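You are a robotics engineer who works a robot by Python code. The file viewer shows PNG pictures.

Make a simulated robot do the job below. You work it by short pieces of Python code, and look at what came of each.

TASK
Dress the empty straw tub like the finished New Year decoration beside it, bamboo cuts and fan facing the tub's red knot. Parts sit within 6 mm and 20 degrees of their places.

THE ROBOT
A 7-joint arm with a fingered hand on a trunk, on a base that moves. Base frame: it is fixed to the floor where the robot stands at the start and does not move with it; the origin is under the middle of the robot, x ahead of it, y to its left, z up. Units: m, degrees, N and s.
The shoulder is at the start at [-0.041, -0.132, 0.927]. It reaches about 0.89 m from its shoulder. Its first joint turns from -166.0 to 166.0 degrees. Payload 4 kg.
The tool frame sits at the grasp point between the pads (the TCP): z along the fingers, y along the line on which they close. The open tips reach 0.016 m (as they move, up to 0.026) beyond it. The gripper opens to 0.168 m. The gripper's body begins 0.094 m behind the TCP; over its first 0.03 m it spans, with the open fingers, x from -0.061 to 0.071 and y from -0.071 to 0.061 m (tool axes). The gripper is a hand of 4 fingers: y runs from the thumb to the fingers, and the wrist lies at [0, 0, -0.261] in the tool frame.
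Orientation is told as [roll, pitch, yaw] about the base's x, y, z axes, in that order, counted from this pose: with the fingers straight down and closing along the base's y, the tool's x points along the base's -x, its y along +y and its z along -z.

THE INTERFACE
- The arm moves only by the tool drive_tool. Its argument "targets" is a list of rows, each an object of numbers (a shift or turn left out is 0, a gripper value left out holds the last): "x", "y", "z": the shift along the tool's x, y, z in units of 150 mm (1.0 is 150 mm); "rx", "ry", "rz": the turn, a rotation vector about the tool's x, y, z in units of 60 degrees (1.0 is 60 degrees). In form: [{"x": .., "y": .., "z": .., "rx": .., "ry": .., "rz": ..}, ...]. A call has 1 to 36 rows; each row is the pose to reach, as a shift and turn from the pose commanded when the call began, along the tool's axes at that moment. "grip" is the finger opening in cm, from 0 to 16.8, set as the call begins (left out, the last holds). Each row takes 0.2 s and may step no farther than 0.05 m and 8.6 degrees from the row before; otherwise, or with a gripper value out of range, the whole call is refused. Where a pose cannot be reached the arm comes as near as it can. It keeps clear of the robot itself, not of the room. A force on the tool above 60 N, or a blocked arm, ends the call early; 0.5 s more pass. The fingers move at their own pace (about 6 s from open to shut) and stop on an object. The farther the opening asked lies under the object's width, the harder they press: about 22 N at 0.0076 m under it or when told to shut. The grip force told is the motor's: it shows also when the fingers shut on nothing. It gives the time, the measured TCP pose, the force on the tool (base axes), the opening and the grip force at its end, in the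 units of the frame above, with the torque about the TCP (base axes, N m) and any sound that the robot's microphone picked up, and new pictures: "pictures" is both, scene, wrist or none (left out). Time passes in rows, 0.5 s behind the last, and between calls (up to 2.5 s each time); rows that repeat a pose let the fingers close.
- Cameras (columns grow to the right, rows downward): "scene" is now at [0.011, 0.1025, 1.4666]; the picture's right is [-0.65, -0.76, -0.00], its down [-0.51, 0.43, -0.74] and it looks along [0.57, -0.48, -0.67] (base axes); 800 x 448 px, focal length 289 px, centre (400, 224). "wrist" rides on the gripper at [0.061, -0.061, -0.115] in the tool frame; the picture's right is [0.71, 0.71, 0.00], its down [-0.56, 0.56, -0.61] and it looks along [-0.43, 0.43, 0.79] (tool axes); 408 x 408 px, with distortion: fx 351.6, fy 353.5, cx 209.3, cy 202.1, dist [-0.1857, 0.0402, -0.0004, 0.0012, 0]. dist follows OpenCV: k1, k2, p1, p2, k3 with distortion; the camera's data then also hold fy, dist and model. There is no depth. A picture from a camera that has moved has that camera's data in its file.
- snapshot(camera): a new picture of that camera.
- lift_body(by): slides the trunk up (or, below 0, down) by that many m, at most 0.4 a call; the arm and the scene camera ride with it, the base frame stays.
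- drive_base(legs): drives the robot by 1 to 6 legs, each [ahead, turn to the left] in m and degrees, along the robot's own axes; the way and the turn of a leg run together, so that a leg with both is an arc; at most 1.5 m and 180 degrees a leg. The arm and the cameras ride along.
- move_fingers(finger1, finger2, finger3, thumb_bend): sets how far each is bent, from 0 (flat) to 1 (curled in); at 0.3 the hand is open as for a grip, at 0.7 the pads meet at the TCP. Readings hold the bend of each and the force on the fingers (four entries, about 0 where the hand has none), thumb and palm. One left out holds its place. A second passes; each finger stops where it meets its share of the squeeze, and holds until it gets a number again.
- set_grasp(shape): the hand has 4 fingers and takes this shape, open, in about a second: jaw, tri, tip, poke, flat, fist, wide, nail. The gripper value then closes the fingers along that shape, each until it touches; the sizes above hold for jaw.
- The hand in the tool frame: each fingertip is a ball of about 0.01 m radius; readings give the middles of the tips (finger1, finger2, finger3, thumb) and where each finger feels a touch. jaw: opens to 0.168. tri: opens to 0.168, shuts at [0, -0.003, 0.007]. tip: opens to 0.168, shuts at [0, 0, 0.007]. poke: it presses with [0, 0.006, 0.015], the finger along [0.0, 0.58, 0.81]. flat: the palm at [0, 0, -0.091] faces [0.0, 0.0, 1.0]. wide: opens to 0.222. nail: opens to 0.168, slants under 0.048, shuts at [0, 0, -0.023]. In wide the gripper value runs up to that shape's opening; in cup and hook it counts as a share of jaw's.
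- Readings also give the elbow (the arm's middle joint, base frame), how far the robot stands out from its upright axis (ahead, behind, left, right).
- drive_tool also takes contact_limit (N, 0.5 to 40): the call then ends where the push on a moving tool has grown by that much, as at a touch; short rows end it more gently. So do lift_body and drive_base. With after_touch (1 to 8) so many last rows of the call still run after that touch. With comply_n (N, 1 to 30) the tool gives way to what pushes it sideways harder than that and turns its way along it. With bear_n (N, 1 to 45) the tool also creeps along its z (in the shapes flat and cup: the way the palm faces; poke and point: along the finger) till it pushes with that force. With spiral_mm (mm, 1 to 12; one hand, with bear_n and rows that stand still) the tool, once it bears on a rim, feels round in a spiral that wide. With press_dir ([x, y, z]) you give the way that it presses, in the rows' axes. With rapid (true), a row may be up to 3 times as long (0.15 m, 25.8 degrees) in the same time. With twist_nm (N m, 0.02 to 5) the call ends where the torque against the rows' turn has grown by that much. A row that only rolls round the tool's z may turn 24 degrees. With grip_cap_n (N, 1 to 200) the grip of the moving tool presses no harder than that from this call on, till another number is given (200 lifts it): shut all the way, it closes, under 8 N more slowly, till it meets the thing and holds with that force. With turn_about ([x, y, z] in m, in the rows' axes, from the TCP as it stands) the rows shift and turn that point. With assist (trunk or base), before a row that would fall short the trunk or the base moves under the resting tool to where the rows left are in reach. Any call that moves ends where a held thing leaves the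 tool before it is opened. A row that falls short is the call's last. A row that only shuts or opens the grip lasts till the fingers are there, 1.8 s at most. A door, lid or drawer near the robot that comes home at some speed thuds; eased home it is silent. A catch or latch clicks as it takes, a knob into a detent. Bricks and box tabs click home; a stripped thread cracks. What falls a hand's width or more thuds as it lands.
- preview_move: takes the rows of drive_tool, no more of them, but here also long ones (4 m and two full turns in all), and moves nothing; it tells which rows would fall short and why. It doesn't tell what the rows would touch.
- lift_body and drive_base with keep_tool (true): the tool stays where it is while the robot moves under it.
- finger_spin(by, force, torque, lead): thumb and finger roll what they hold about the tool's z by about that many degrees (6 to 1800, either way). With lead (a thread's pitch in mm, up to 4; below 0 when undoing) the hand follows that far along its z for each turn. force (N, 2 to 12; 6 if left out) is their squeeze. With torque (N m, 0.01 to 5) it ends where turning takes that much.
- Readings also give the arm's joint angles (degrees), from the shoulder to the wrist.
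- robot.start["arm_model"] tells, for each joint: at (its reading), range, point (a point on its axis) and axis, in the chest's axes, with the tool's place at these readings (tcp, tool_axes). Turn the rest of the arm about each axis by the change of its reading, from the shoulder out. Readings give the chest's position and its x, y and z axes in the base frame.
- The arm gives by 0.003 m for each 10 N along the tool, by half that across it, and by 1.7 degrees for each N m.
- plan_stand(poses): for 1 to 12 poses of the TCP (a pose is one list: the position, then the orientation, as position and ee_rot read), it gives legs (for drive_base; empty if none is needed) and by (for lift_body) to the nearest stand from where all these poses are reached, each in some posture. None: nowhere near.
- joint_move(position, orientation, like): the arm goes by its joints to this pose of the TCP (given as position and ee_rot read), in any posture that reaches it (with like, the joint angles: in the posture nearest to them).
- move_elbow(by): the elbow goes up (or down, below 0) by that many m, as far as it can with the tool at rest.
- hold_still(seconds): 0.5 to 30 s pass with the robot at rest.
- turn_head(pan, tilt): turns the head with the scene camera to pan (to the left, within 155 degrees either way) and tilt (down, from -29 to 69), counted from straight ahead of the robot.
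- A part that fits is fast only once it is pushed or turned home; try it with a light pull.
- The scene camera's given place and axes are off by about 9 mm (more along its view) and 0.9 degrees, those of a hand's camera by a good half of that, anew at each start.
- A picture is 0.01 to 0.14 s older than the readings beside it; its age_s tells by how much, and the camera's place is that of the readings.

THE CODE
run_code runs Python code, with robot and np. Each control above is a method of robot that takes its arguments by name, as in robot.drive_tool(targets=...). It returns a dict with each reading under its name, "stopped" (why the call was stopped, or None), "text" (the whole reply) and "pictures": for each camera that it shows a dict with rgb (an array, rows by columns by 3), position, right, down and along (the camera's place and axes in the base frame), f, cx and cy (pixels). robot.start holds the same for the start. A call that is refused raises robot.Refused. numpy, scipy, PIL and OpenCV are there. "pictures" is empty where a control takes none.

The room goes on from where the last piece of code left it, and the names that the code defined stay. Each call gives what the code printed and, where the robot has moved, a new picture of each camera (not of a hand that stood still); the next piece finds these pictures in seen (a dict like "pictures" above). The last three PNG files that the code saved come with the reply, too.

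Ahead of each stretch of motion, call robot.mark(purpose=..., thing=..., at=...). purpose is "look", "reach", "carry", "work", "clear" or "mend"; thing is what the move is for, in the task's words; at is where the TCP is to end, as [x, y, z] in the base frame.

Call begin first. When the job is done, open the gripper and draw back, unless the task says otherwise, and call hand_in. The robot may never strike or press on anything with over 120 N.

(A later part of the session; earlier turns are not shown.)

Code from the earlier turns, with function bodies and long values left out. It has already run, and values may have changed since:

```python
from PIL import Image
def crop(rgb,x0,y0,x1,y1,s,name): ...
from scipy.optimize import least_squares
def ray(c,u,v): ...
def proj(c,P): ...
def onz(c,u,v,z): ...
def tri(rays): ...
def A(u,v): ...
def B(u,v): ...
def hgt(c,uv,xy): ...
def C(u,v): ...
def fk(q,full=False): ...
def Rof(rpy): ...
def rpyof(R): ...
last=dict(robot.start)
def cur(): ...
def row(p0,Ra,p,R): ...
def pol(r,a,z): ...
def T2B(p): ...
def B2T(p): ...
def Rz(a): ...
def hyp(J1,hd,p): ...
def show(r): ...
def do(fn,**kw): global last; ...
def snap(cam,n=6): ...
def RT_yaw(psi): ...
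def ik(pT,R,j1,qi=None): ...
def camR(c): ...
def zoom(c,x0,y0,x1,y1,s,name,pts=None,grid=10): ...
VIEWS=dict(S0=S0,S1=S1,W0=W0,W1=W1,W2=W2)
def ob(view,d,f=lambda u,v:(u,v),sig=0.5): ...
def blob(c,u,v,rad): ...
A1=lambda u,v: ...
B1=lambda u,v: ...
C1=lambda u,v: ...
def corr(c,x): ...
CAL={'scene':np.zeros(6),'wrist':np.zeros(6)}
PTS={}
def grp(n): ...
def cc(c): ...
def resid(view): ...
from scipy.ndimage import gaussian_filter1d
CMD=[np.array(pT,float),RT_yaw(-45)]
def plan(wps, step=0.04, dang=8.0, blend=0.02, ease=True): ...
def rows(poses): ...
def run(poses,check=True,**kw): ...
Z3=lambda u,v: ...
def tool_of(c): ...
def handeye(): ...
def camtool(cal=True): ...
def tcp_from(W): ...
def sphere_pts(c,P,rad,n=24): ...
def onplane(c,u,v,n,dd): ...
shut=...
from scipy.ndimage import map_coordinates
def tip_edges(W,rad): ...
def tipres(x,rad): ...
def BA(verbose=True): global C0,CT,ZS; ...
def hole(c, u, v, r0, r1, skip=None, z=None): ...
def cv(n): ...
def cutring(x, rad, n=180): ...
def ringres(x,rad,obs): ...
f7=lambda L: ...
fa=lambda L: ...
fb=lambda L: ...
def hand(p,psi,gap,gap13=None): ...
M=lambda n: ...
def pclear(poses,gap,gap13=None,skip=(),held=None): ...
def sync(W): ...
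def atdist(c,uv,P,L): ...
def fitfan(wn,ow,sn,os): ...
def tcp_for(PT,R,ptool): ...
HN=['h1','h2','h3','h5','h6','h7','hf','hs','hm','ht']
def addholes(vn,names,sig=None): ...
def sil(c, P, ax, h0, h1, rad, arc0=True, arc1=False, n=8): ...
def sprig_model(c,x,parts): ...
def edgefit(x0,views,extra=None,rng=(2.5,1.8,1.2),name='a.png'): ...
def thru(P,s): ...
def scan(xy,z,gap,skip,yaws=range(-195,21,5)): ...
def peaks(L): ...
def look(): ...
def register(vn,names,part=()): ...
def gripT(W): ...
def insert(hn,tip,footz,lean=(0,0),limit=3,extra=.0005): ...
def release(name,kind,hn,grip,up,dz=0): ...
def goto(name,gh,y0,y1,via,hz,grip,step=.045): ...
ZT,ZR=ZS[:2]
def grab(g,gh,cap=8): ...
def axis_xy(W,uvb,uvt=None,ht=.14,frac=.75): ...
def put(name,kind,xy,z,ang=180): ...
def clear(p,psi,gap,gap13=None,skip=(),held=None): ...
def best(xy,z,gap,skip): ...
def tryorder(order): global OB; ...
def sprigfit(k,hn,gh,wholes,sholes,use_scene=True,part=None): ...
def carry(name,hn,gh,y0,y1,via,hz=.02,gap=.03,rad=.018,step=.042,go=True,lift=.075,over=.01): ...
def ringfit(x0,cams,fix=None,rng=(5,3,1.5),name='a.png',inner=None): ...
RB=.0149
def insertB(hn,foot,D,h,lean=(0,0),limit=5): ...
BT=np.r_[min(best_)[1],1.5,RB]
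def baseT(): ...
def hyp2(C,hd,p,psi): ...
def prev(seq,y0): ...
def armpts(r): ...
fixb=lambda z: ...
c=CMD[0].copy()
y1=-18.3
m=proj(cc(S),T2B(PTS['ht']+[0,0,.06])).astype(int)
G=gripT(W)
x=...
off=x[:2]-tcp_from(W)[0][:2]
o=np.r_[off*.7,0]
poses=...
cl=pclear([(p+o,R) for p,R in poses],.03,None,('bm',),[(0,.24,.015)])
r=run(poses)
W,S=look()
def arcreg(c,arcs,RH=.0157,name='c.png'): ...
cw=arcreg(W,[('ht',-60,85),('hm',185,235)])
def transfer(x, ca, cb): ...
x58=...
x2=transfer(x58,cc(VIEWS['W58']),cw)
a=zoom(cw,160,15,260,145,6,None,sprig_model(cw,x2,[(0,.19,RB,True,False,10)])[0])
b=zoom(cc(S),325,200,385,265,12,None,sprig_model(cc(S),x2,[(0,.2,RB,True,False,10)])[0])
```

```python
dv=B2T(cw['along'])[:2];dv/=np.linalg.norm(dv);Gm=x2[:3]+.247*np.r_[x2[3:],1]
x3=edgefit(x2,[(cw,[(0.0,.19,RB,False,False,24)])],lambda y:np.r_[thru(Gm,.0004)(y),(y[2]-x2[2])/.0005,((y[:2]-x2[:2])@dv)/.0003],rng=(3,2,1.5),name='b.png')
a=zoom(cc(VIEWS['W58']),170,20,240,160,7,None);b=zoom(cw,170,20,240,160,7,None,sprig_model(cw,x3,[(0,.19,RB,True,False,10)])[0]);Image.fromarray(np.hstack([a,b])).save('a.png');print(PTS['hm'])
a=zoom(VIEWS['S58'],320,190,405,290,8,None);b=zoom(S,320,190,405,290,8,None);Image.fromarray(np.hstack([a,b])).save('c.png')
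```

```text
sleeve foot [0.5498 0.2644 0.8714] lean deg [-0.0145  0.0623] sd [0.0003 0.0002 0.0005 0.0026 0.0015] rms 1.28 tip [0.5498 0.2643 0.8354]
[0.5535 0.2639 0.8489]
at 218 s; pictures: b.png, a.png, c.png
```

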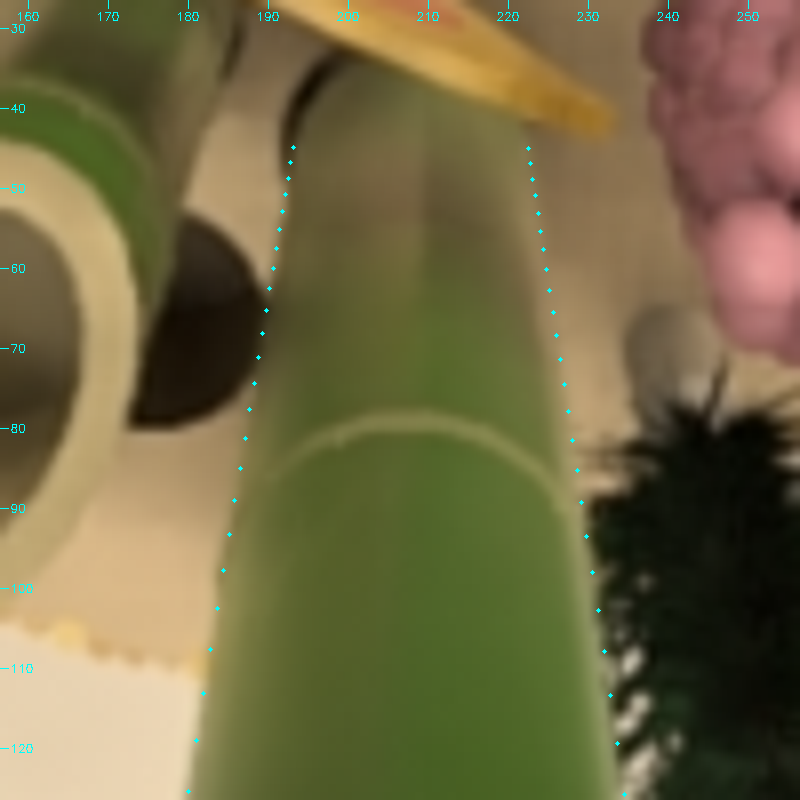

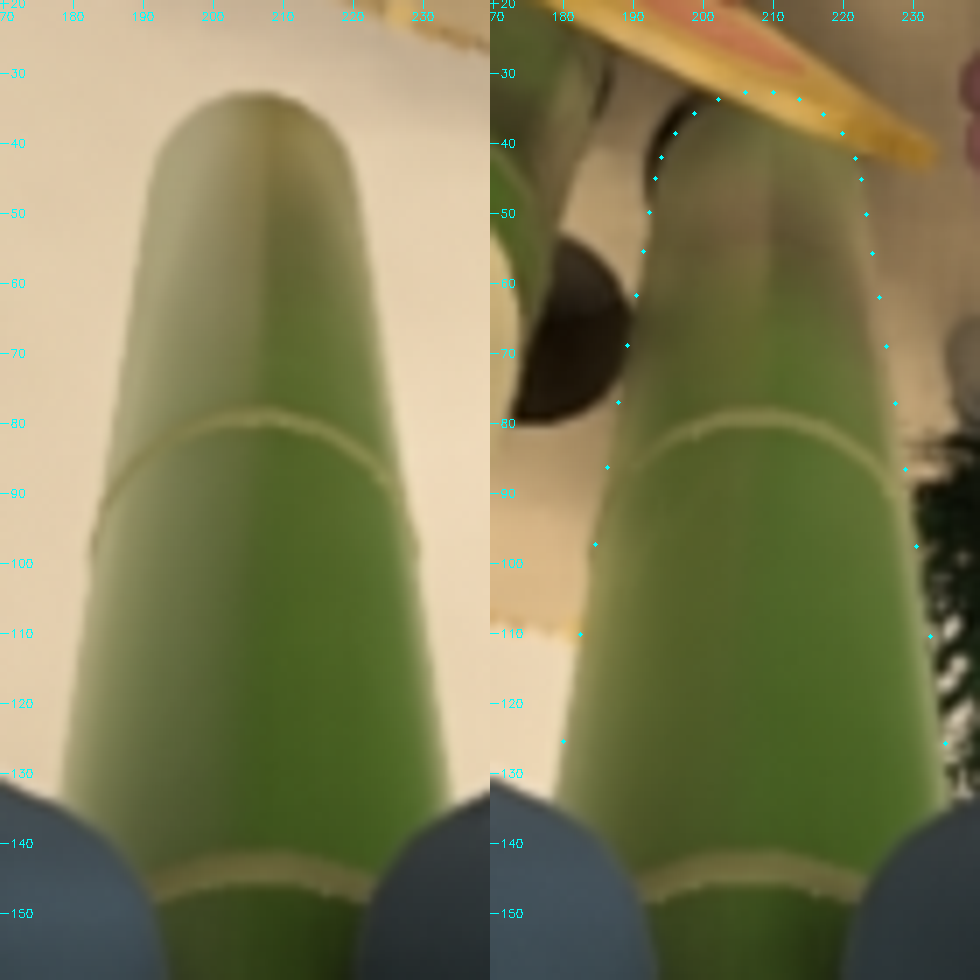

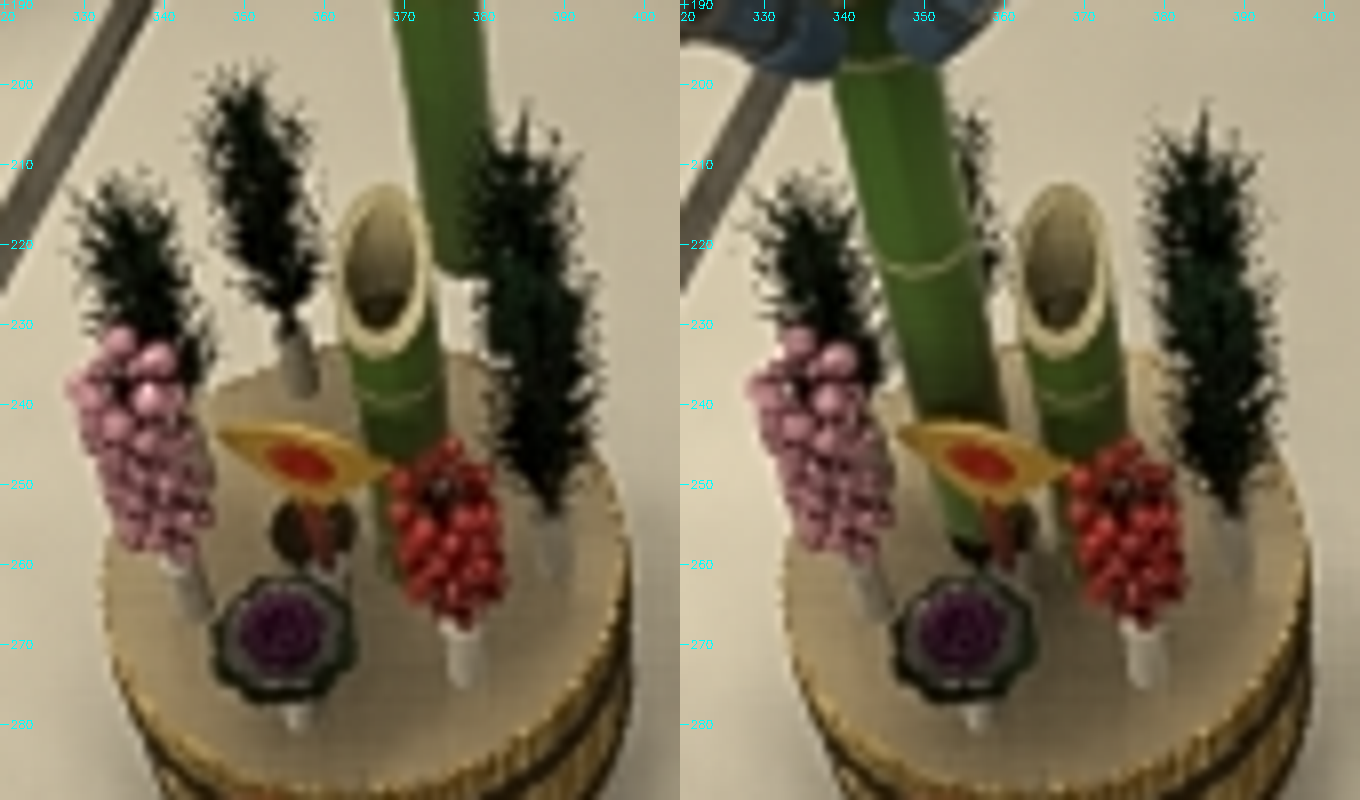

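```python
W,S=insertB('hm',(.5501,.2642),.083,.021)
G=gripT(W);xb=ringfit(np.r_[G[:2],G[2]+.03,180,1.5,RB],[cc(W)],lambda y:(y[[4,5]]-[1.5,RB])/[.05,.00005],name='b.png')
zoom(S,300,170,420,310,7,'a.png')
```

```text
stop: stopped in row 6: the force on the tool changed by as much as was asked; the commanded pose now lies on the row's line, as far along as the tool got | t 219.8 | T [0.5521 0.2645 1.1035] rot [-0.1, 0.0, -41.8] | F [0.4, 0.9, -1.6] M [-0.02, -0.05, 0.0] | gap 0.0269 gf 13.9 ff [13.8, 13.1, 14.5, 0.0, 12.4, 0.0] | q [-24.5, -45.0, 22.7, 67.7, -1.6, 89.8, -7.8] | base [0.0712, -0.1966, -30.8] chest z 1.1024
   extra: {'touch': [[0.0144, -0.0002, 0.0062], [-0.0006, 0.0145, 0.0058], [-0.016, -0.0003, 0.0061], [-0.0016, -0.0152, 0.0053]], "joints allow a turn about the tool's z of": [250.0, -210.0], 'stopped in row 6': "the force on the tool changed by as much as was asked; the commanded pose now lies on the row's line, as far along as the tool got"}
   (cmd reset from reading)
   cmd [0.5521 0.2645 1.1035] err [0. 0. 0.]
view 60 tcp [0.5537 0.2645 1.1039]
[  0.5549   0.2643   1.1277 181.0039   1.4823   0.0149] [0.0004 0.0002 0.0005 0.7961 0.0203 0.0001] 0.44
at 220 s; pictures: scene, wrist, b.png, a.png
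```

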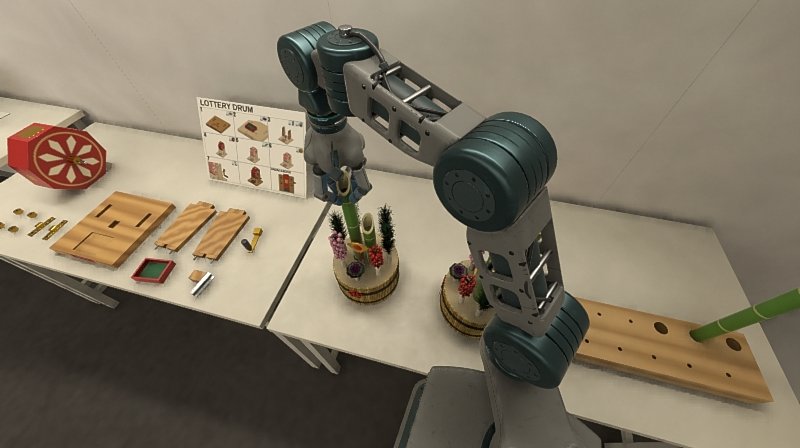

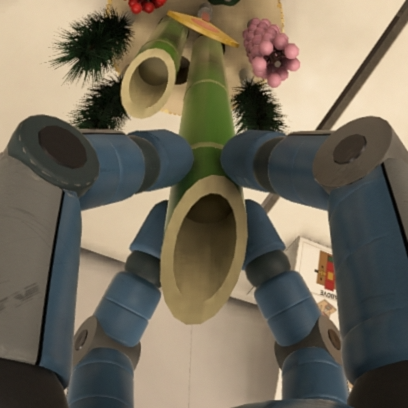

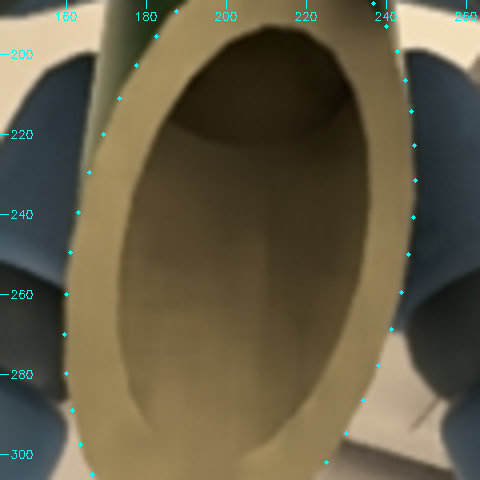

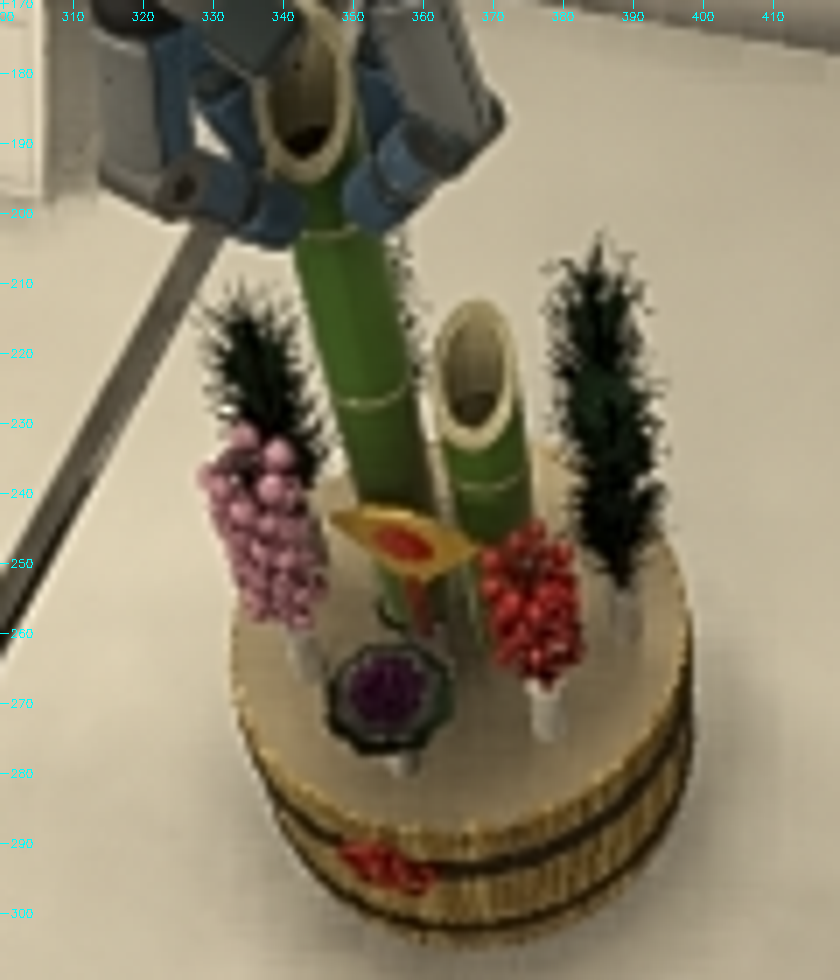

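```python
W=snap('wrist',16);S=snap('scene',24)
cw=arcreg(W,[('ht',-50,70)])
G=gripT(W)+B2T(cw['position']-cc(W)['position'])
x2=transfer(x3,corr(VIEWS['W59'],CAL['wrist']),cc(W))
def gain(im,g=1.8): return np.clip(im.astype(float)*g,0,255).astype(np.uint8)
rim=T2B((PTS['hm']+.0157*np.stack([np.cos(np.linspace(0,6.28,24)),np.sin(np.linspace(0,6.28,24)),np.zeros(24)],1)).T).T
a=zoom(cw,175,20,240,90,11,None,proj(cw,rim));b=zoom(VIEWS['W59'],175,20,240,90,11,None);Image.fromarray(gain(np.hstack([a,b]),1.3)).save('a.png')
a=zoom(VIEWS['S58'],346,244,370,266,30,None,grid=5);b=zoom(S,346,244,370,266,30,None,grid=5);Image.fromarray(gain(np.hstack([a,b]),1.5)).save('b.png')
```

```text
[-5.8 -5.8 -5.8 -5.7 -3.7 -0.1  2.3  3.9  6.3  6.3  6.3  5.9  5.5  3.8
 -1.  -3.4 -3.8 -3.4 -2.3 -0.7  1.4 -0.2  0.4  0.1  0.5  0.2]
at 220 s; pictures: c.png, a.png, b.png
```

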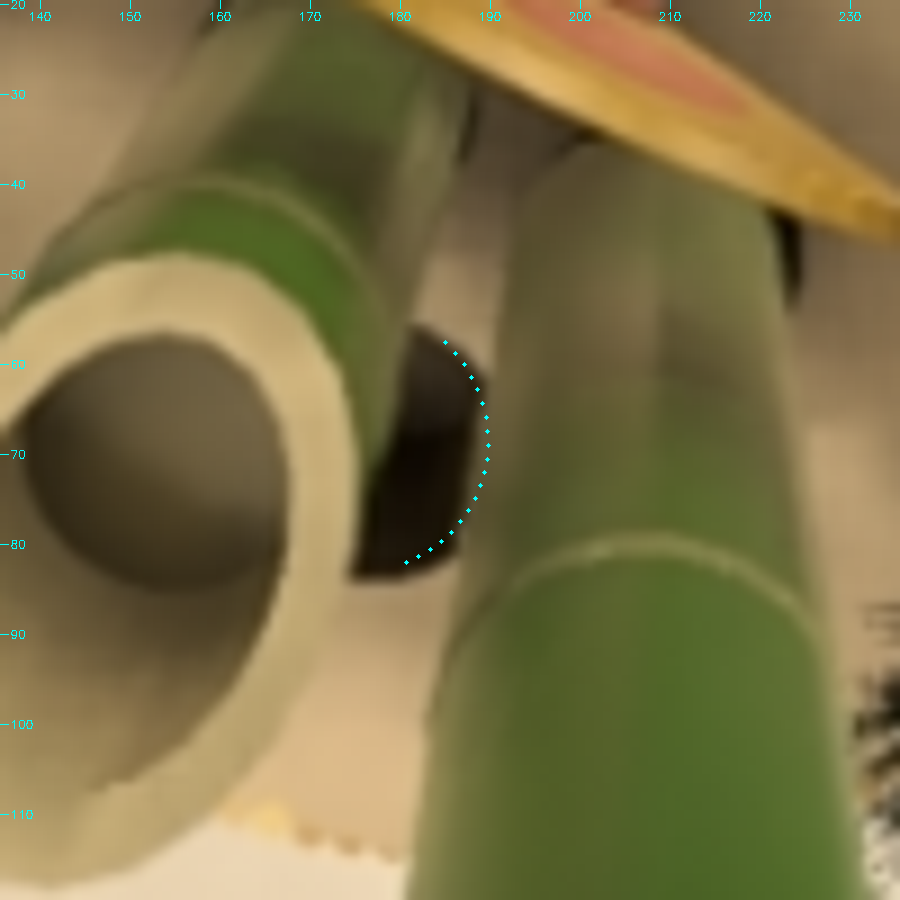

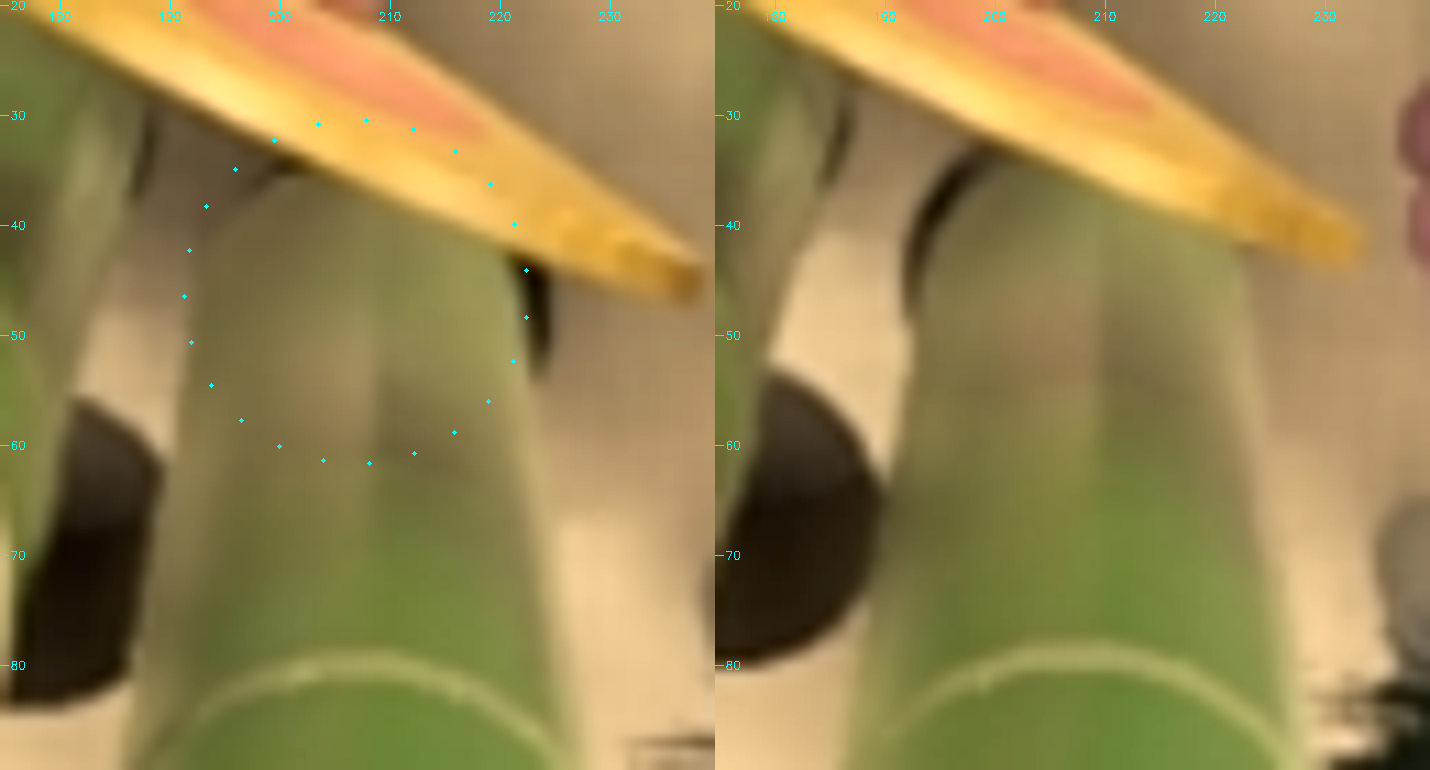

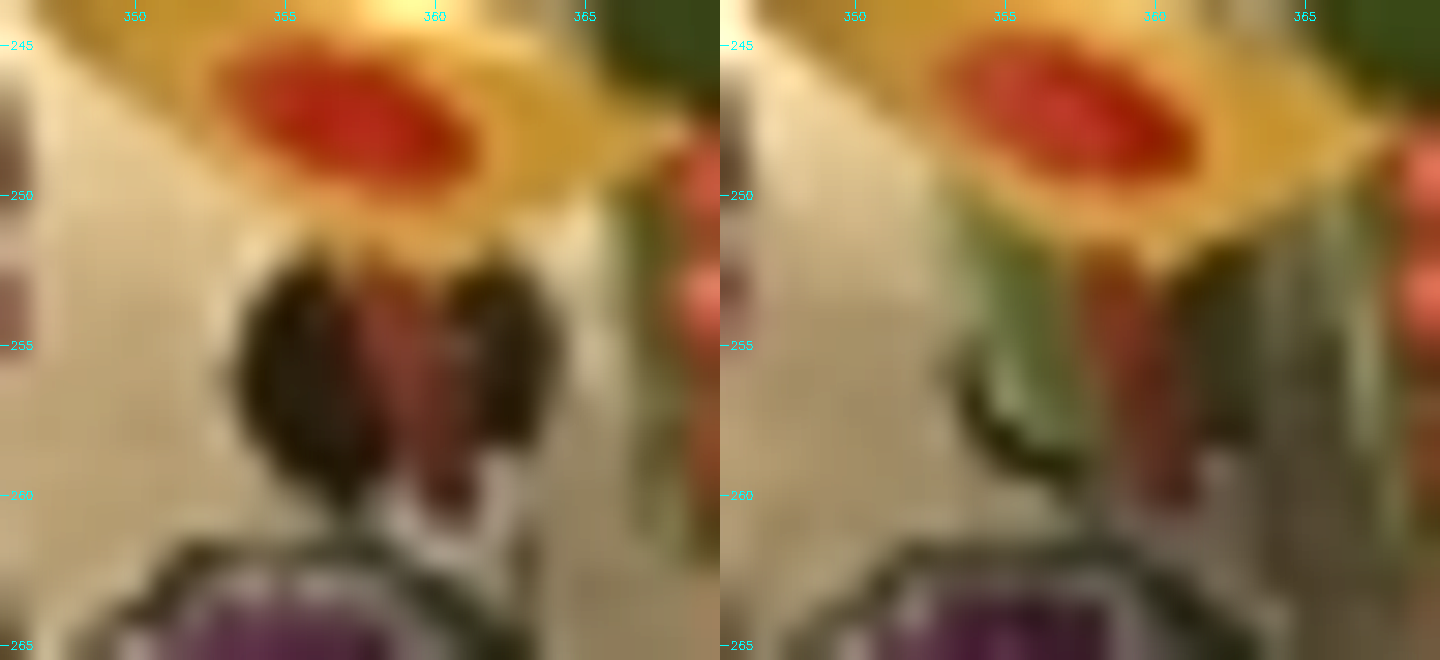

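```python
c=CMD[0].copy();d=np.array([-.0022,.001,0])
poses=[(c+d*.5+[0,0,.002],CMD[1]),(c+d+[0,0,.002],CMD[1]),(c+d+[0,0,0],CMD[1]),(c+d+[0,0,-.003],CMD[1])]+[(c+d+[0,0,-z],CMD[1]) for z in np.linspace(.007,.063,12)]
r=run(poses,contact_limit=5);W,S=look()
a=zoom(W,175,20,240,90,10,None);b=zoom(S,330,215,400,285,10,None);Image.fromarray(gain(np.hstack([a,b]),1.3)).save('a.png')
```

```text
stop: stopped in row 16: the force on the tool changed by as much as was asked; the commanded pose now lies on the row's line, as far along as the tool got | t 223.8 | T [0.5513 0.2659 1.0432] rot [-0.2, 0.2, -41.8] | F [0.8, -0.6, 2.4] M [-0.01, 0.01, 0.0] | gap 0.0269 gf 13.8 ff [13.8, 13.3, 14.9, 0.0, 12.4, 0.0] | q [-22.9, -47.5, 23.4, 78.6, -0.7, 78.1, -7.8] | base [0.0712, -0.1966, -30.8] chest z 1.1017
   extra: {'touch': [[0.0143, 0.0001, 0.0067], [0.0005, 0.0149, 0.0061], [-0.0156, 0.0002, 0.0058], [-0.0013, -0.0148, 0.0058]], "joints allow a turn about the tool's z of": [190.0, -230.0], 'stopped in row 16': "the force on the tool changed by as much as was asked; the commanded pose now lies on the row's line, as far along as the tool got"}
   (cmd reset from reading)
   cmd [0.5513 0.2659 1.0432] err [0. 0. 0.]
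view 61 tcp [0.5511 0.266  1.0429]
at 224 s; pictures: scene, wrist, a.png
```

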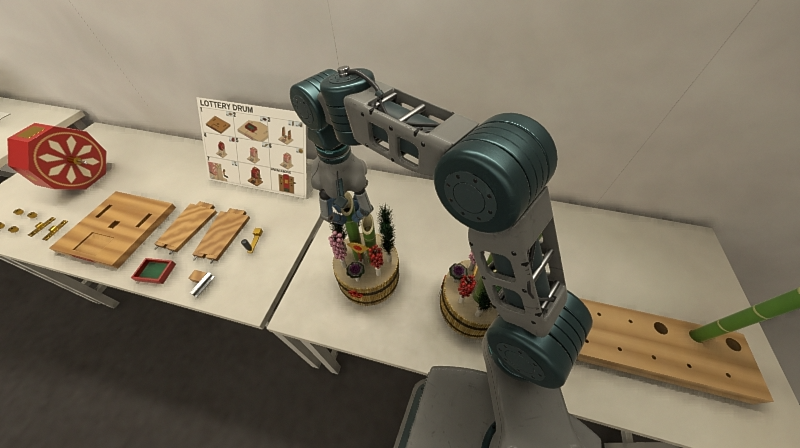

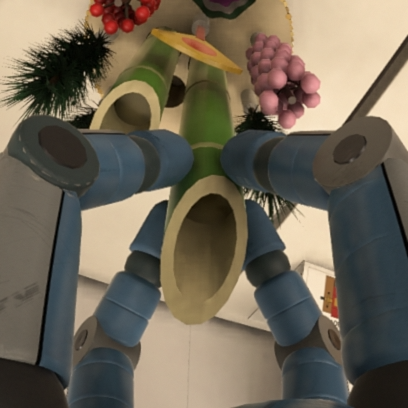

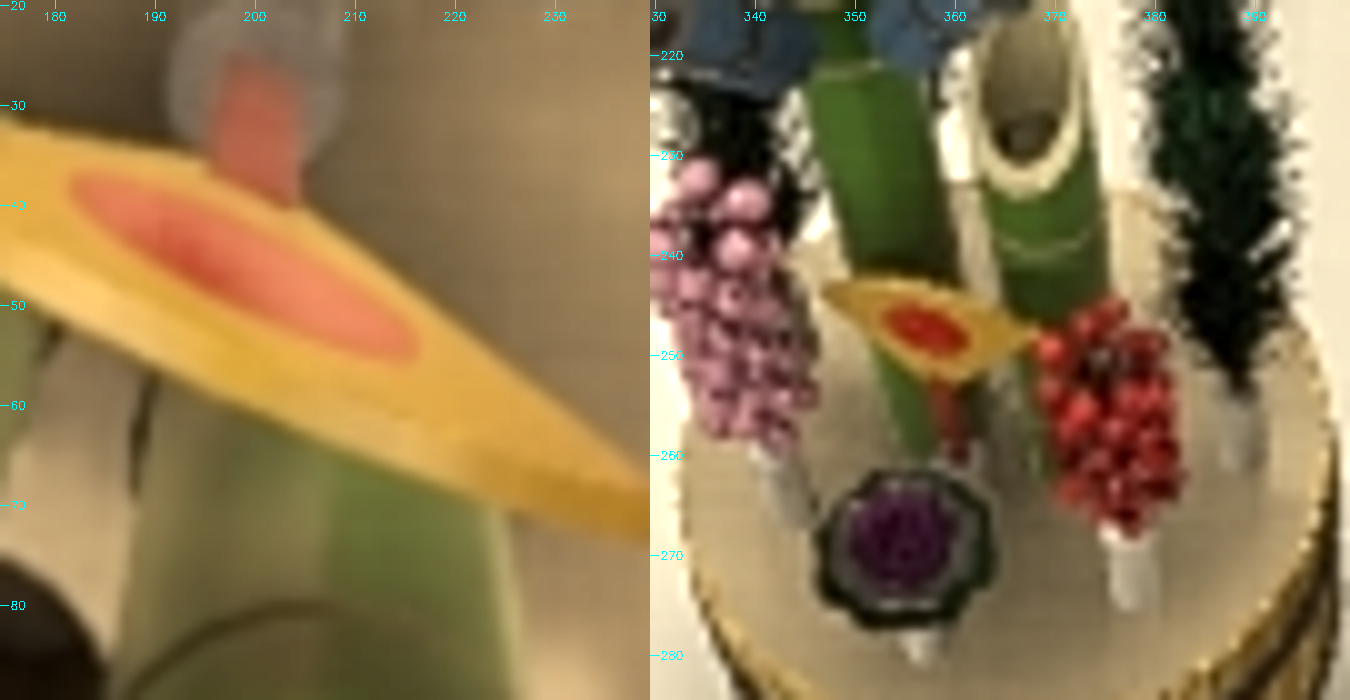

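```python
sync(W);c=CMD[0].copy();put('bm','bm',PTS['hm'],ZT-.019)
robot.mark(purpose='clear',thing='medium bamboo',at=T2B(c+[0,0,.085]).tolist())
r=run([tuple(CMD)]+plan([(c+[.0015,-.001,.02],None),(c+[.0015,-.001,.085],None)],step=0.03,blend=.004),grip=4.4,grip_cap_n=200)
W,S=look()
xb=ringfit(np.r_[PTS['hm'][:2],1.067,180,1.5,RB],[cc(W)],fixb(1.067),rng=(8,4,2,1.5),name='c.png')
g=BT[:2];robot.mark(purpose='reach',thing='tall bamboo',at=T2B([*g,1.062]).tolist())
poses=plan([((0.63,0.12,1.17),-35),((0.67,-0.1,1.19),-58),((0.63,-0.42,1.17),-92),((*g,1.143),-102)],step=.045,blend=.03)
cl=pclear(poses,.046);print(len(poses),cl);assert cl[0]>.005
run(poses,grip=4.7);W,S=look()
b2=ringfit(BT,[cc(W)],fixb(BT[2]),rng=(9,5,3,1.5))
zoom(W,130,60,290,240,5,'b.png',proj(cc(W),cutring(BT,RB,24)))
```

```text
stop: None | t 226.0 | T [0.5531 0.2618 1.1279] rot [-0.1, 0.2, -41.8] | F [-0.3, 0.0, 0.0] M [-0.01, 0.0, -0.01] | gap 0.0448 gf 0.1 ff [0.0, 0.1, 0.0, 0.0, 0.0, 0.0] | q [-28.7, -40.3, 21.2, 65.1, 2.9, 93.9, -12.8] | base [0.0712, -0.1966, -30.8] chest z 1.1017
   extra: {"joints allow a turn about the tool's z of": [210.0, -160.0]}
   cmd [0.5527 0.265  1.128 ] err [ 0.0004 -0.0032 -0.0001]
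view 62 tcp [0.553  0.2636 1.1282]
[  0.553    0.266    1.0673 182.0345   1.4991   0.0149] [0.0003 0.0002 0.0008 1.7618 0.0163 0.    ] 0.4
23 (0.0234, 'bt', 23)
stop: None | t 231.1 | T [ 0.5757 -0.6096  1.1408] rot [0.1, 0.2, -125.5] | F [0.2, 0.2, 0.3] M [-0.05, 0.03, 0.01] | gap 0.0473 gf 0.1 ff [0.1, 0.0, 0.0, 0.0, 0.0, 0.1] | q [45.8, -4.0, 24.8, 57.2, 1.4, 98.1, -38.4] | base [0.0712, -0.1966, -30.8] chest z 1.1034
   extra: {"joints allow a turn about the tool's z of": [220.0, -140.0]}
   cmd [ 0.5767 -0.6082  1.143 ] err [-0.001  -0.0014 -0.0022]
view 63 tcp [ 0.5759 -0.6098  1.1406]
[   0.5743   -0.6032    1.1018 -116.5482    1.5056    0.0149] [0.0015 0.0015 0.0041 3.1477 0.0203 0.0001] 2.21
at 231 s; pictures: scene, wrist, c.png, a.png, b.png
```

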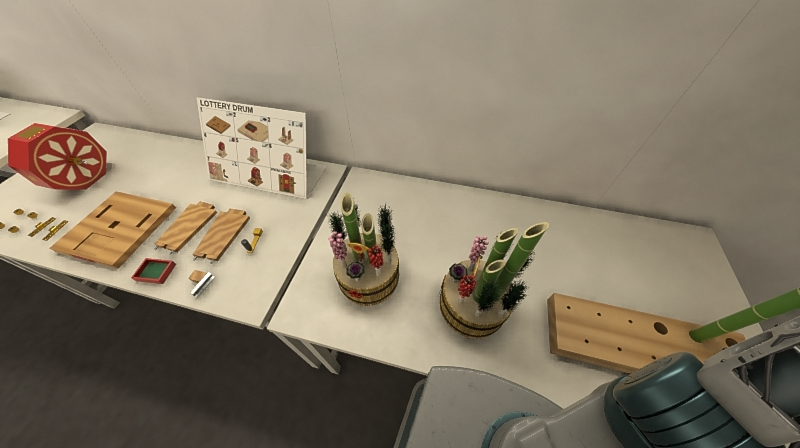

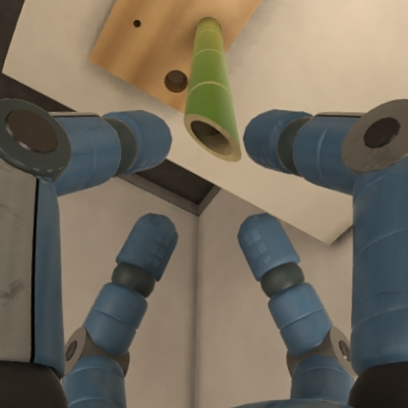

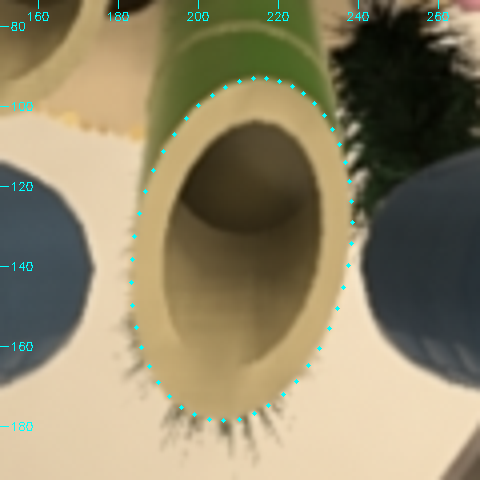

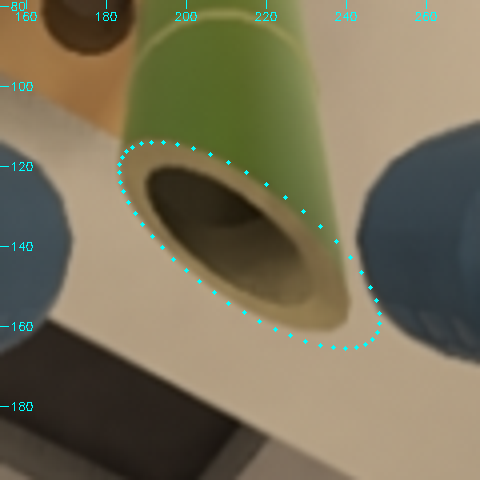

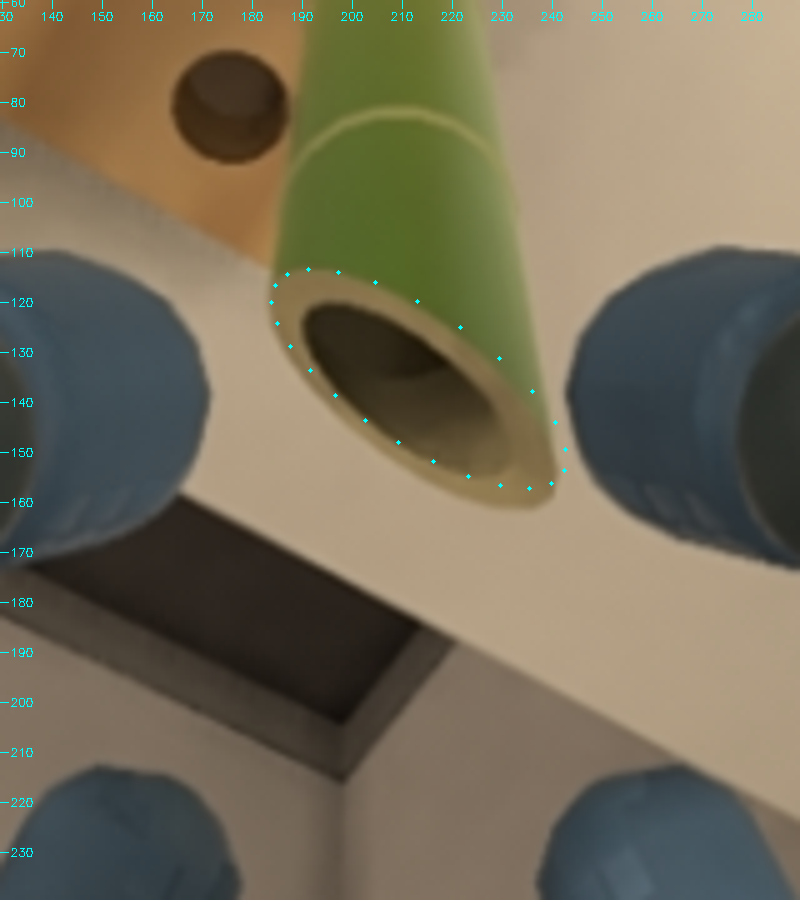

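```python
uv=[(130+u/5-.5,60+v/5-.5) for u,v in[(308,268),(360,276),(420,303),(480,348),(530,410),(556,480),(542,504),(505,510),(450,493),(390,460),(330,411),(285,355),(268,305)]]
f=least_squares(lambda x:np.r_[ringres(np.r_[x,1.5],RB,[(cc(W),uv)])/.5,(x[2]-1.086)/.001],BT[:4],x_scale=[.001,.001,.001,3]);print(f.x,np.round(f.fun,1))
b2=np.r_[f.x,1.5,RB];zoom(W,160,90,260,190,8,'b.png',np.vstack([proj(cc(W),cutring(b2,RB,36)),proj(cc(W),cutring(b2,.011,36))]))
rot=(180.4-b2[3]+180)%360-180;print(rot,-102+rot)
```

```text
[   0.5768   -0.6097    1.0855 -120.4895] [ 1.1  0.1  1.   1.   0.7  0.7  0.2  0.1  0.2  0.2  0.4  0.3  0.6 -0.5]
-59.110518395480085 -161.11051839548009
at 231 s; pictures: b.png
```

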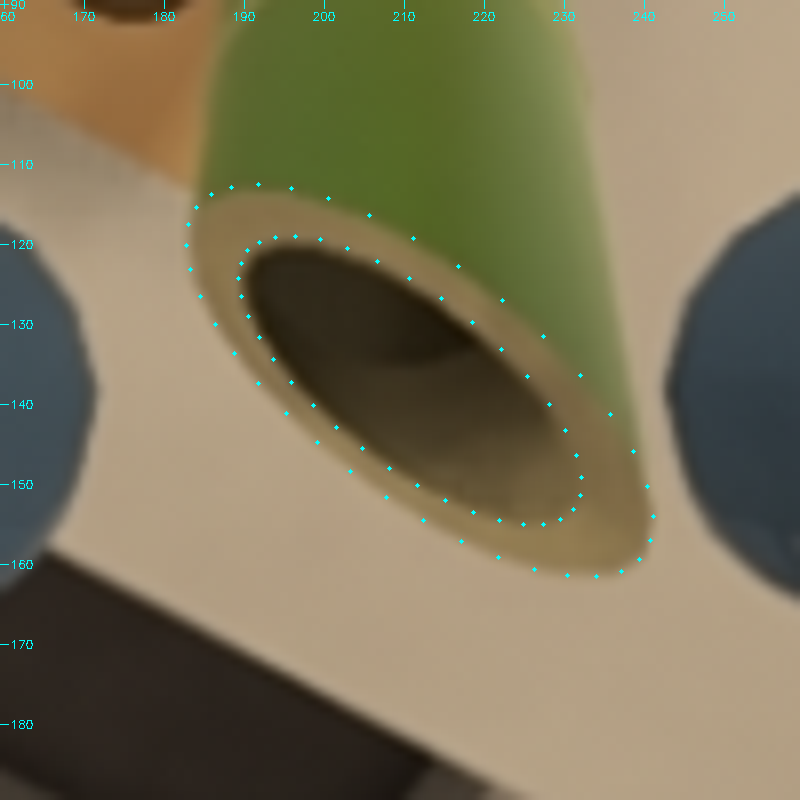

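```python
BT=b2;put('bt','bt',BT,ZR,-120);sync(W)
r=run(plan([((*BT[:2],1.12),-110),((*BT[:2],1.0615),-110)],step=0.016,blend=.004))
assert not r['stopped'] and max(r['finger forces'])<1
shut(16,2);W,S=look();zoom(W,140,0,290,300,4,'a.png',grid=20)
sync(W);c=CMD[0].copy();y1=-169.5
poses=plan([(c+[0,0,.085],-110),((0.62,-0.48,1.165),-118),((0.685,-0.27,1.175),-135),((0.695,0.0,1.18),-158),((0.672,0.14,1.18),y1),((0.665,0.205,1.18),y1),((0.647,0.237,1.18),y1)],step=.036,blend=.012)
cl=pclear(poses,.03,None,('bt',),[(0,.30,.015)]);print(len(poses),cl,[np.round(p,4) for p,_ in poses[:5]])
print(robot.preview_move(targets=rows(poses))['text'])
```

```text
stop: None | t 232.9 | T [ 0.5789 -0.6085  1.0622] rot [0.1, 0.1, -133.3] | F [0.1, 0.0, 0.5] M [-0.04, 0.0, 0.0] | gap 0.0473 gf 0.1 ff [0.1, 0.1, 0.1, 0.0, 0.1, 0.0] | q [76.7, -51.8, 38.1, 51.7, 43.0, 90.2, -55.5] | base [0.0712, -0.1966, -30.8] chest z 1.1011
   extra: {"joints allow a turn about the tool's z of": [270.0, -210.0]}
   cmd [ 0.5768 -0.6097  1.0615] err [0.002  0.0012 0.0007]
stop: None | t 234.6 | T [ 0.5788 -0.6088  1.0623] rot [0.1, 0.1, -133.3] | F [-0.9, 0.4, 0.5] M [0.0, -0.02, 0.02] | gap 0.0278 gf 16.4 ff [15.2, 14.1, 14.4, 0.0, 15.5, 0.0] | q [76.7, -51.7, 38.1, 51.6, 43.0, 90.3, -55.4] | base [0.0712, -0.1966, -30.8] chest z 1.1011
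   extra: {'mean force': [0.0, -0.04, 0.25], 'touch': [[0.0149, 0.0, 0.0061], [-0.0005, 0.0135, 0.0061], [-0.0156, 0.0004, 0.0058], [-0.0008, -0.0159, 0.0059]], "joints allow a turn about the tool's z of": [270.0, -210.0]}
[[0.0211, -0.0003, 0.0057], [-0.0001, 0.0198, 0.0065], [-0.0215, 0.0002, 0.0057], [0.0002, -0.0218, 0.0062]] [0.65, 0.65, 0.64, 0.63]
view 64 tcp [ 0.5782 -0.6103  1.0623]
29 (0.0132, 'p3', 28) [array([ 0.5784, -0.6097,  1.0741]), array([ 0.5784, -0.6097,  1.0978]), array([ 0.5786, -0.609 ,  1.1326]), array([ 0.5849, -0.5894,  1.1499]), array([ 0.5956, -0.5561,  1.1546])]
every row is in reach
fingertips at the last pose, as now bent (base frame): [[0.708, -0.045, 1.176], [0.683, -0.06, 1.176], [0.666, -0.035, 1.176], [0.692, -0.019, 1.176]]
at 235 s; pictures: scene, wrist, a.png
```

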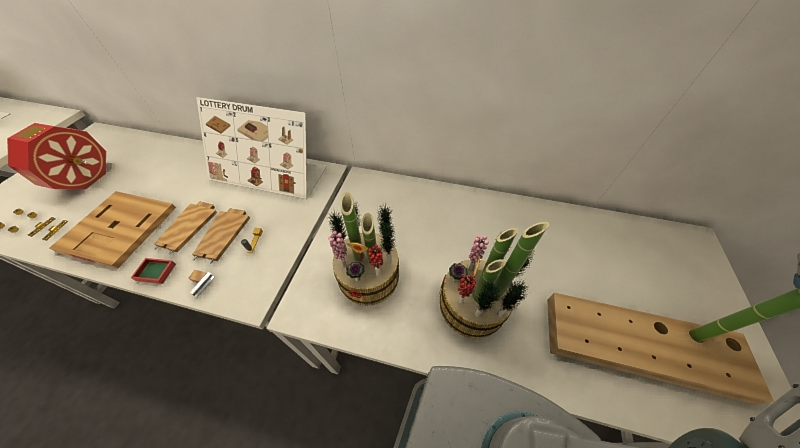

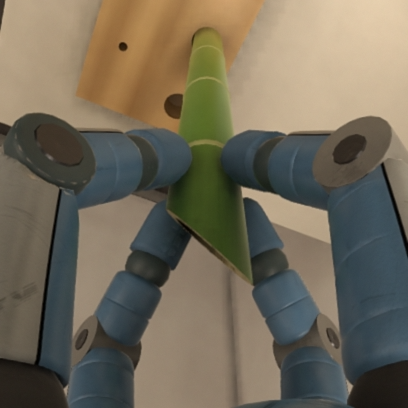

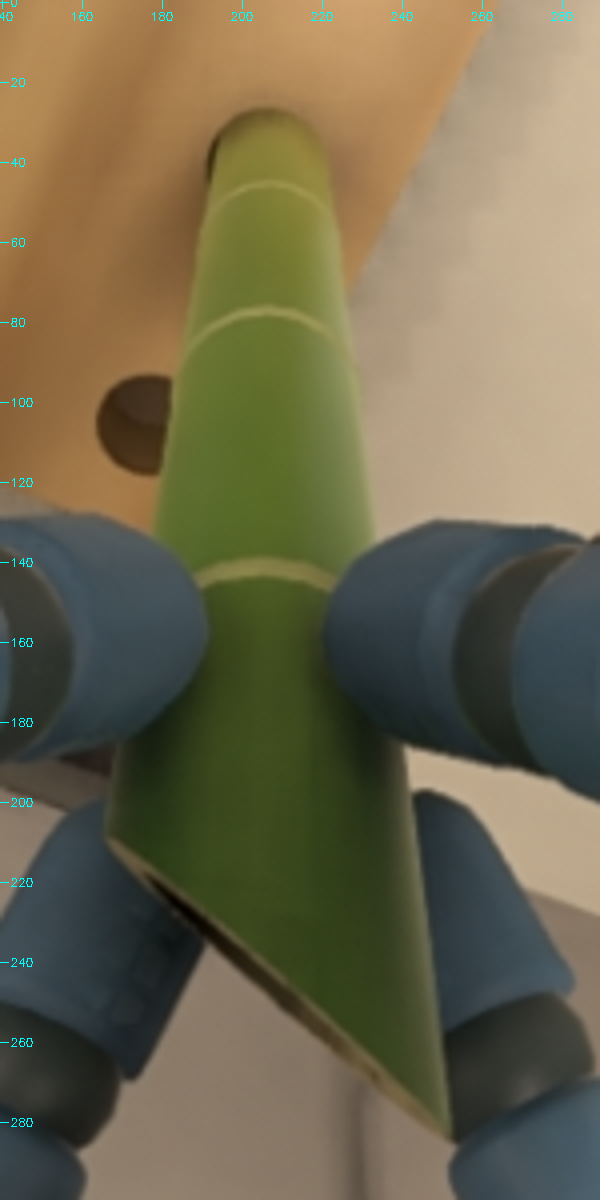

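```python
print(last['text'])
print(robot.preview_move(targets=rows(poses))['text'])
print(B2T(last['elbow']))
print(PTS)
```

```text
time: 234.6
position: [0.288, -0.7891, 1.0623]
ee_rot: [0.1, 0.1, -133.3]
wrist_force: [-0.9, 0.4, 0.5]
mean force: [0.0, -0.04, 0.25]
wrist_torque: [0.0, -0.02, 0.02]
finger_gap: 0.0278
gripper_force: 16.4
shape: jaw
bend: [0.65, 0.65, 0.64, 0.63]
finger forces: [15.2, 14.1, 14.4, 0.0, 15.5, 0.0]
fingertips: [[0.0211, -0.0003, 0.0057], [-0.0001, 0.0198, 0.0065], [-0.0215, 0.0002, 0.0057], [0.0002, -0.0218, 0.0062]]
touch: [[0.0149, 0.0, 0.0061], [-0.0005, 0.0135, 0.0061], [-0.0156, 0.0004, 0.0058], [-0.0008, -0.0159, 0.0059]]
joint angles: [76.7, -51.7, 38.1, 51.6, 43.0, 90.3, -55.4]
elbow: [0.1777, -0.5421, 1.2808]
joints allow a turn about the tool's z of: [270.0, -210.0]
trunk travel left (down, up): [-0.587, 0.003]
robot x, y, heading: [0.0712, -0.1966, -30.8]
stands out: [0.563, 0.262, 0.267, 0.473]
chest position: [0.0706, -0.1948, 1.1011]
chest axes: [[0.8597, -0.5108, -0.0001], [0.5108, 0.8597, 0.0002], [0.0, -0.0002, 1.0]]
head pan, tilt: [21.9, 52.0]
every row is in reach
fingertips at the last pose, as now bent (base frame): [[0.708, -0.045, 1.176], [0.683, -0.06, 1.176], [0.666, -0.035, 1.176], [0.692, -0.019, 1.176]]
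[ 0.3791 -0.4263  1.2808]
{'b_berry': array([ 0.4964, -0.3449,  0.788 ]), 'b_fan': array([ 0.498, -0.57 ,  0.788]), 'b_kale': array([ 0.4969, -0.4201,  0.788 ]), 'b_p2': array([ 0.5759, -0.3848,  0.788 ]), 'b_p3': array([ 0.5763, -0.4593,  0.788 ]), 'b_p4': array([ 0.4982, -0.6502,  0.788 ]), 'b_plum': array([ 0.4967, -0.4947,  0.788 ]), 'c1': array([ 0.6094, -0.2744,  0.788 ]), 'c2': array([ 0.4605, -0.2766,  0.788 ]), 'c2b': array([ 0.4605, -0.2771,  0.7426]), 'c3': array([ 0.4653, -0.7241,  0.788 ]), 'h1': array([0.6098, 0.2003, 0.8489]), 'h2': array([0.561 , 0.1788, 0.8488]), 'h3': array([0.5138, 0.1955, 0.8489]), 'h4': array([0.4853, 0.2435, 0.8489]), 'h5': array([0.5132, 0.2918, 0.8488]), 'h6': array([0.5603, 0.3091, 0.8488]), 'h7': array([0.6094, 0.2884, 0.8488]), 'hf': array([0.5216, 0.2438, 0.8488]), 'kale': array([ 0.4961, -0.4201,  0.8377]), 't_berry': array([ 0.4964, -0.3446,  0.8205]), 't_fan': array([ 0.4987, -0.5698,  0.8205]), 't_p1': array([ 0.577 , -0.3093,  0.8205]), 't_p2': array([ 0.5772, -0.3847,  0.8205]), 't_p3': array([ 0.5777, -0.4593,  0.8205]), 't_p4': array([ 0.4993, -0.6498,  0.8205]), 't_plum': array([ 0.4986, -0.4948,  0.8205]), 'hm': array([0.5535, 0.2639, 0.8489]), 'hs': array([0.5538, 0.224 , 0.8489]), 'ht': array([0.5887, 0.2442, 0.8489]), 'fcorner': array([ 0.4829, -0.5476,  0.8897]), 'sun': array([ 0.4976, -0.5709,  0.885 ]), 'r_fan': array([ 0.498 , -0.5699,  0.788 ]), 'berrytop': array([ 0.4963, -0.3452,  0.9014]), 'plumtop': array([ 0.4959, -0.4948,  0.9288])}
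at 235 s; pictures: scene, wrist
```

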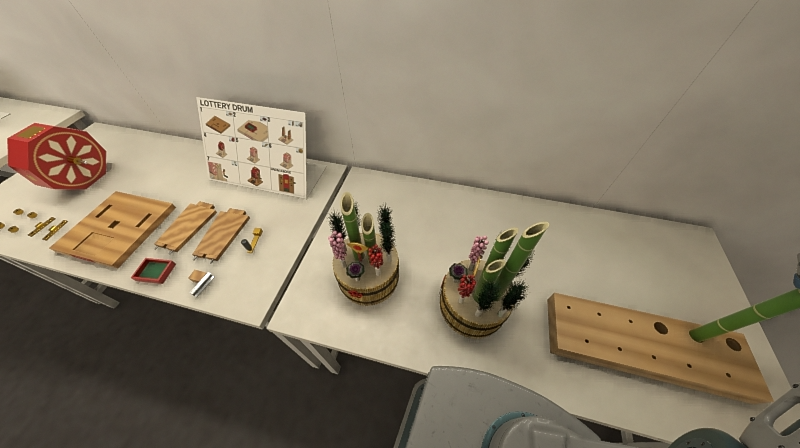

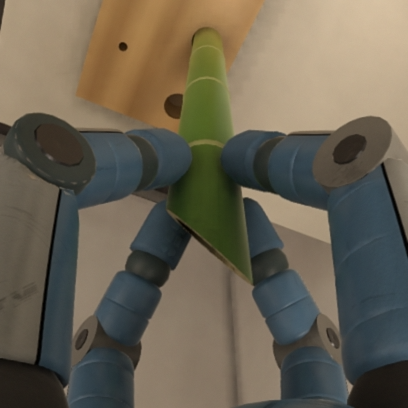

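```python
Wg=seen['wrist']
robot.mark(purpose='carry',thing='tall bamboo',at=T2B([*PTS['ht'][:2],1.1035]).tolist())
r=run(poses)
W,S=look()
print(r['text'])
```

```text
stop: None | t 241.1 | T [0.6455 0.2372 1.183 ] rot [-0.3, 0.1, 167.3] | F [0.4, -1.3, -0.9] M [-0.01, -0.02, -0.01] | gap 0.0278 gf 16.0 ff [15.3, 13.5, 14.4, 0.1, 15.2, 0.1] | q [-45.8, -4.4, 34.9, 31.8, 0.5, 113.0, 121.7] | base [0.0712, -0.1965, -30.8] chest z 1.1024
   extra: {'touch': [[0.0145, 0.0005, 0.0058], [-0.0009, 0.0144, 0.0063], [-0.0148, 0.0004, 0.0059], [0.0006, -0.0161, 0.0059]], "joints allow a turn about the tool's z of": [50.0, -290.0]}
   cmd [0.647 0.237 1.18 ] err [-0.0015  0.0002  0.003 ]
view 65 tcp [0.6455 0.2377 1.1834]
time: 241.1
position: [0.6865, -0.0399, 1.183]
ee_rot: [-0.3, 0.1, 167.3]
wrist_force: [0.4, -1.3, -0.9]
wrist_torque: [-0.01, -0.02, -0.01]
finger_gap: 0.0278
gripper_force: 16.0
shape: jaw
bend: [0.65, 0.65, 0.64, 0.63]
finger forces: [15.3, 13.5, 14.4, 0.1, 15.2, 0.1]
fingertips: [[0.0211, -0.0003, 0.0057], [-0.0001, 0.0198, 0.0065], [-0.0215, 0.0002, 0.0057], [0.0002, -0.0218, 0.0062]]
touch: [[0.0145, 0.0005, 0.0058], [-0.0009, 0.0144, 0.0063], [-0.0148, 0.0004, 0.0059], [0.0006, -0.0161, 0.0059]]
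joint angles: [-45.8, -4.4, 34.9, 31.8, 0.5, 113.0, 121.7]
elbow: [0.4503, -0.1234, 1.2992]
joints allow a turn about the tool's z of: [50.0, -290.0]
trunk travel left (down, up): [-0.587, 0.003]
robot x, y, heading: [0.0712, -0.1965, -30.8]
stands out: [0.522, 0.262, 0.552, 0.267]
chest position: [0.0696, -0.1947, 1.1024]
chest axes: [[0.8597, -0.5108, 0.0], [0.5108, 0.8597, -0.0001], [0.0001, 0.0001, 1.0]]
head pan, tilt: [21.9, 52.0]
at 241 s; pictures: scene, wrist
```

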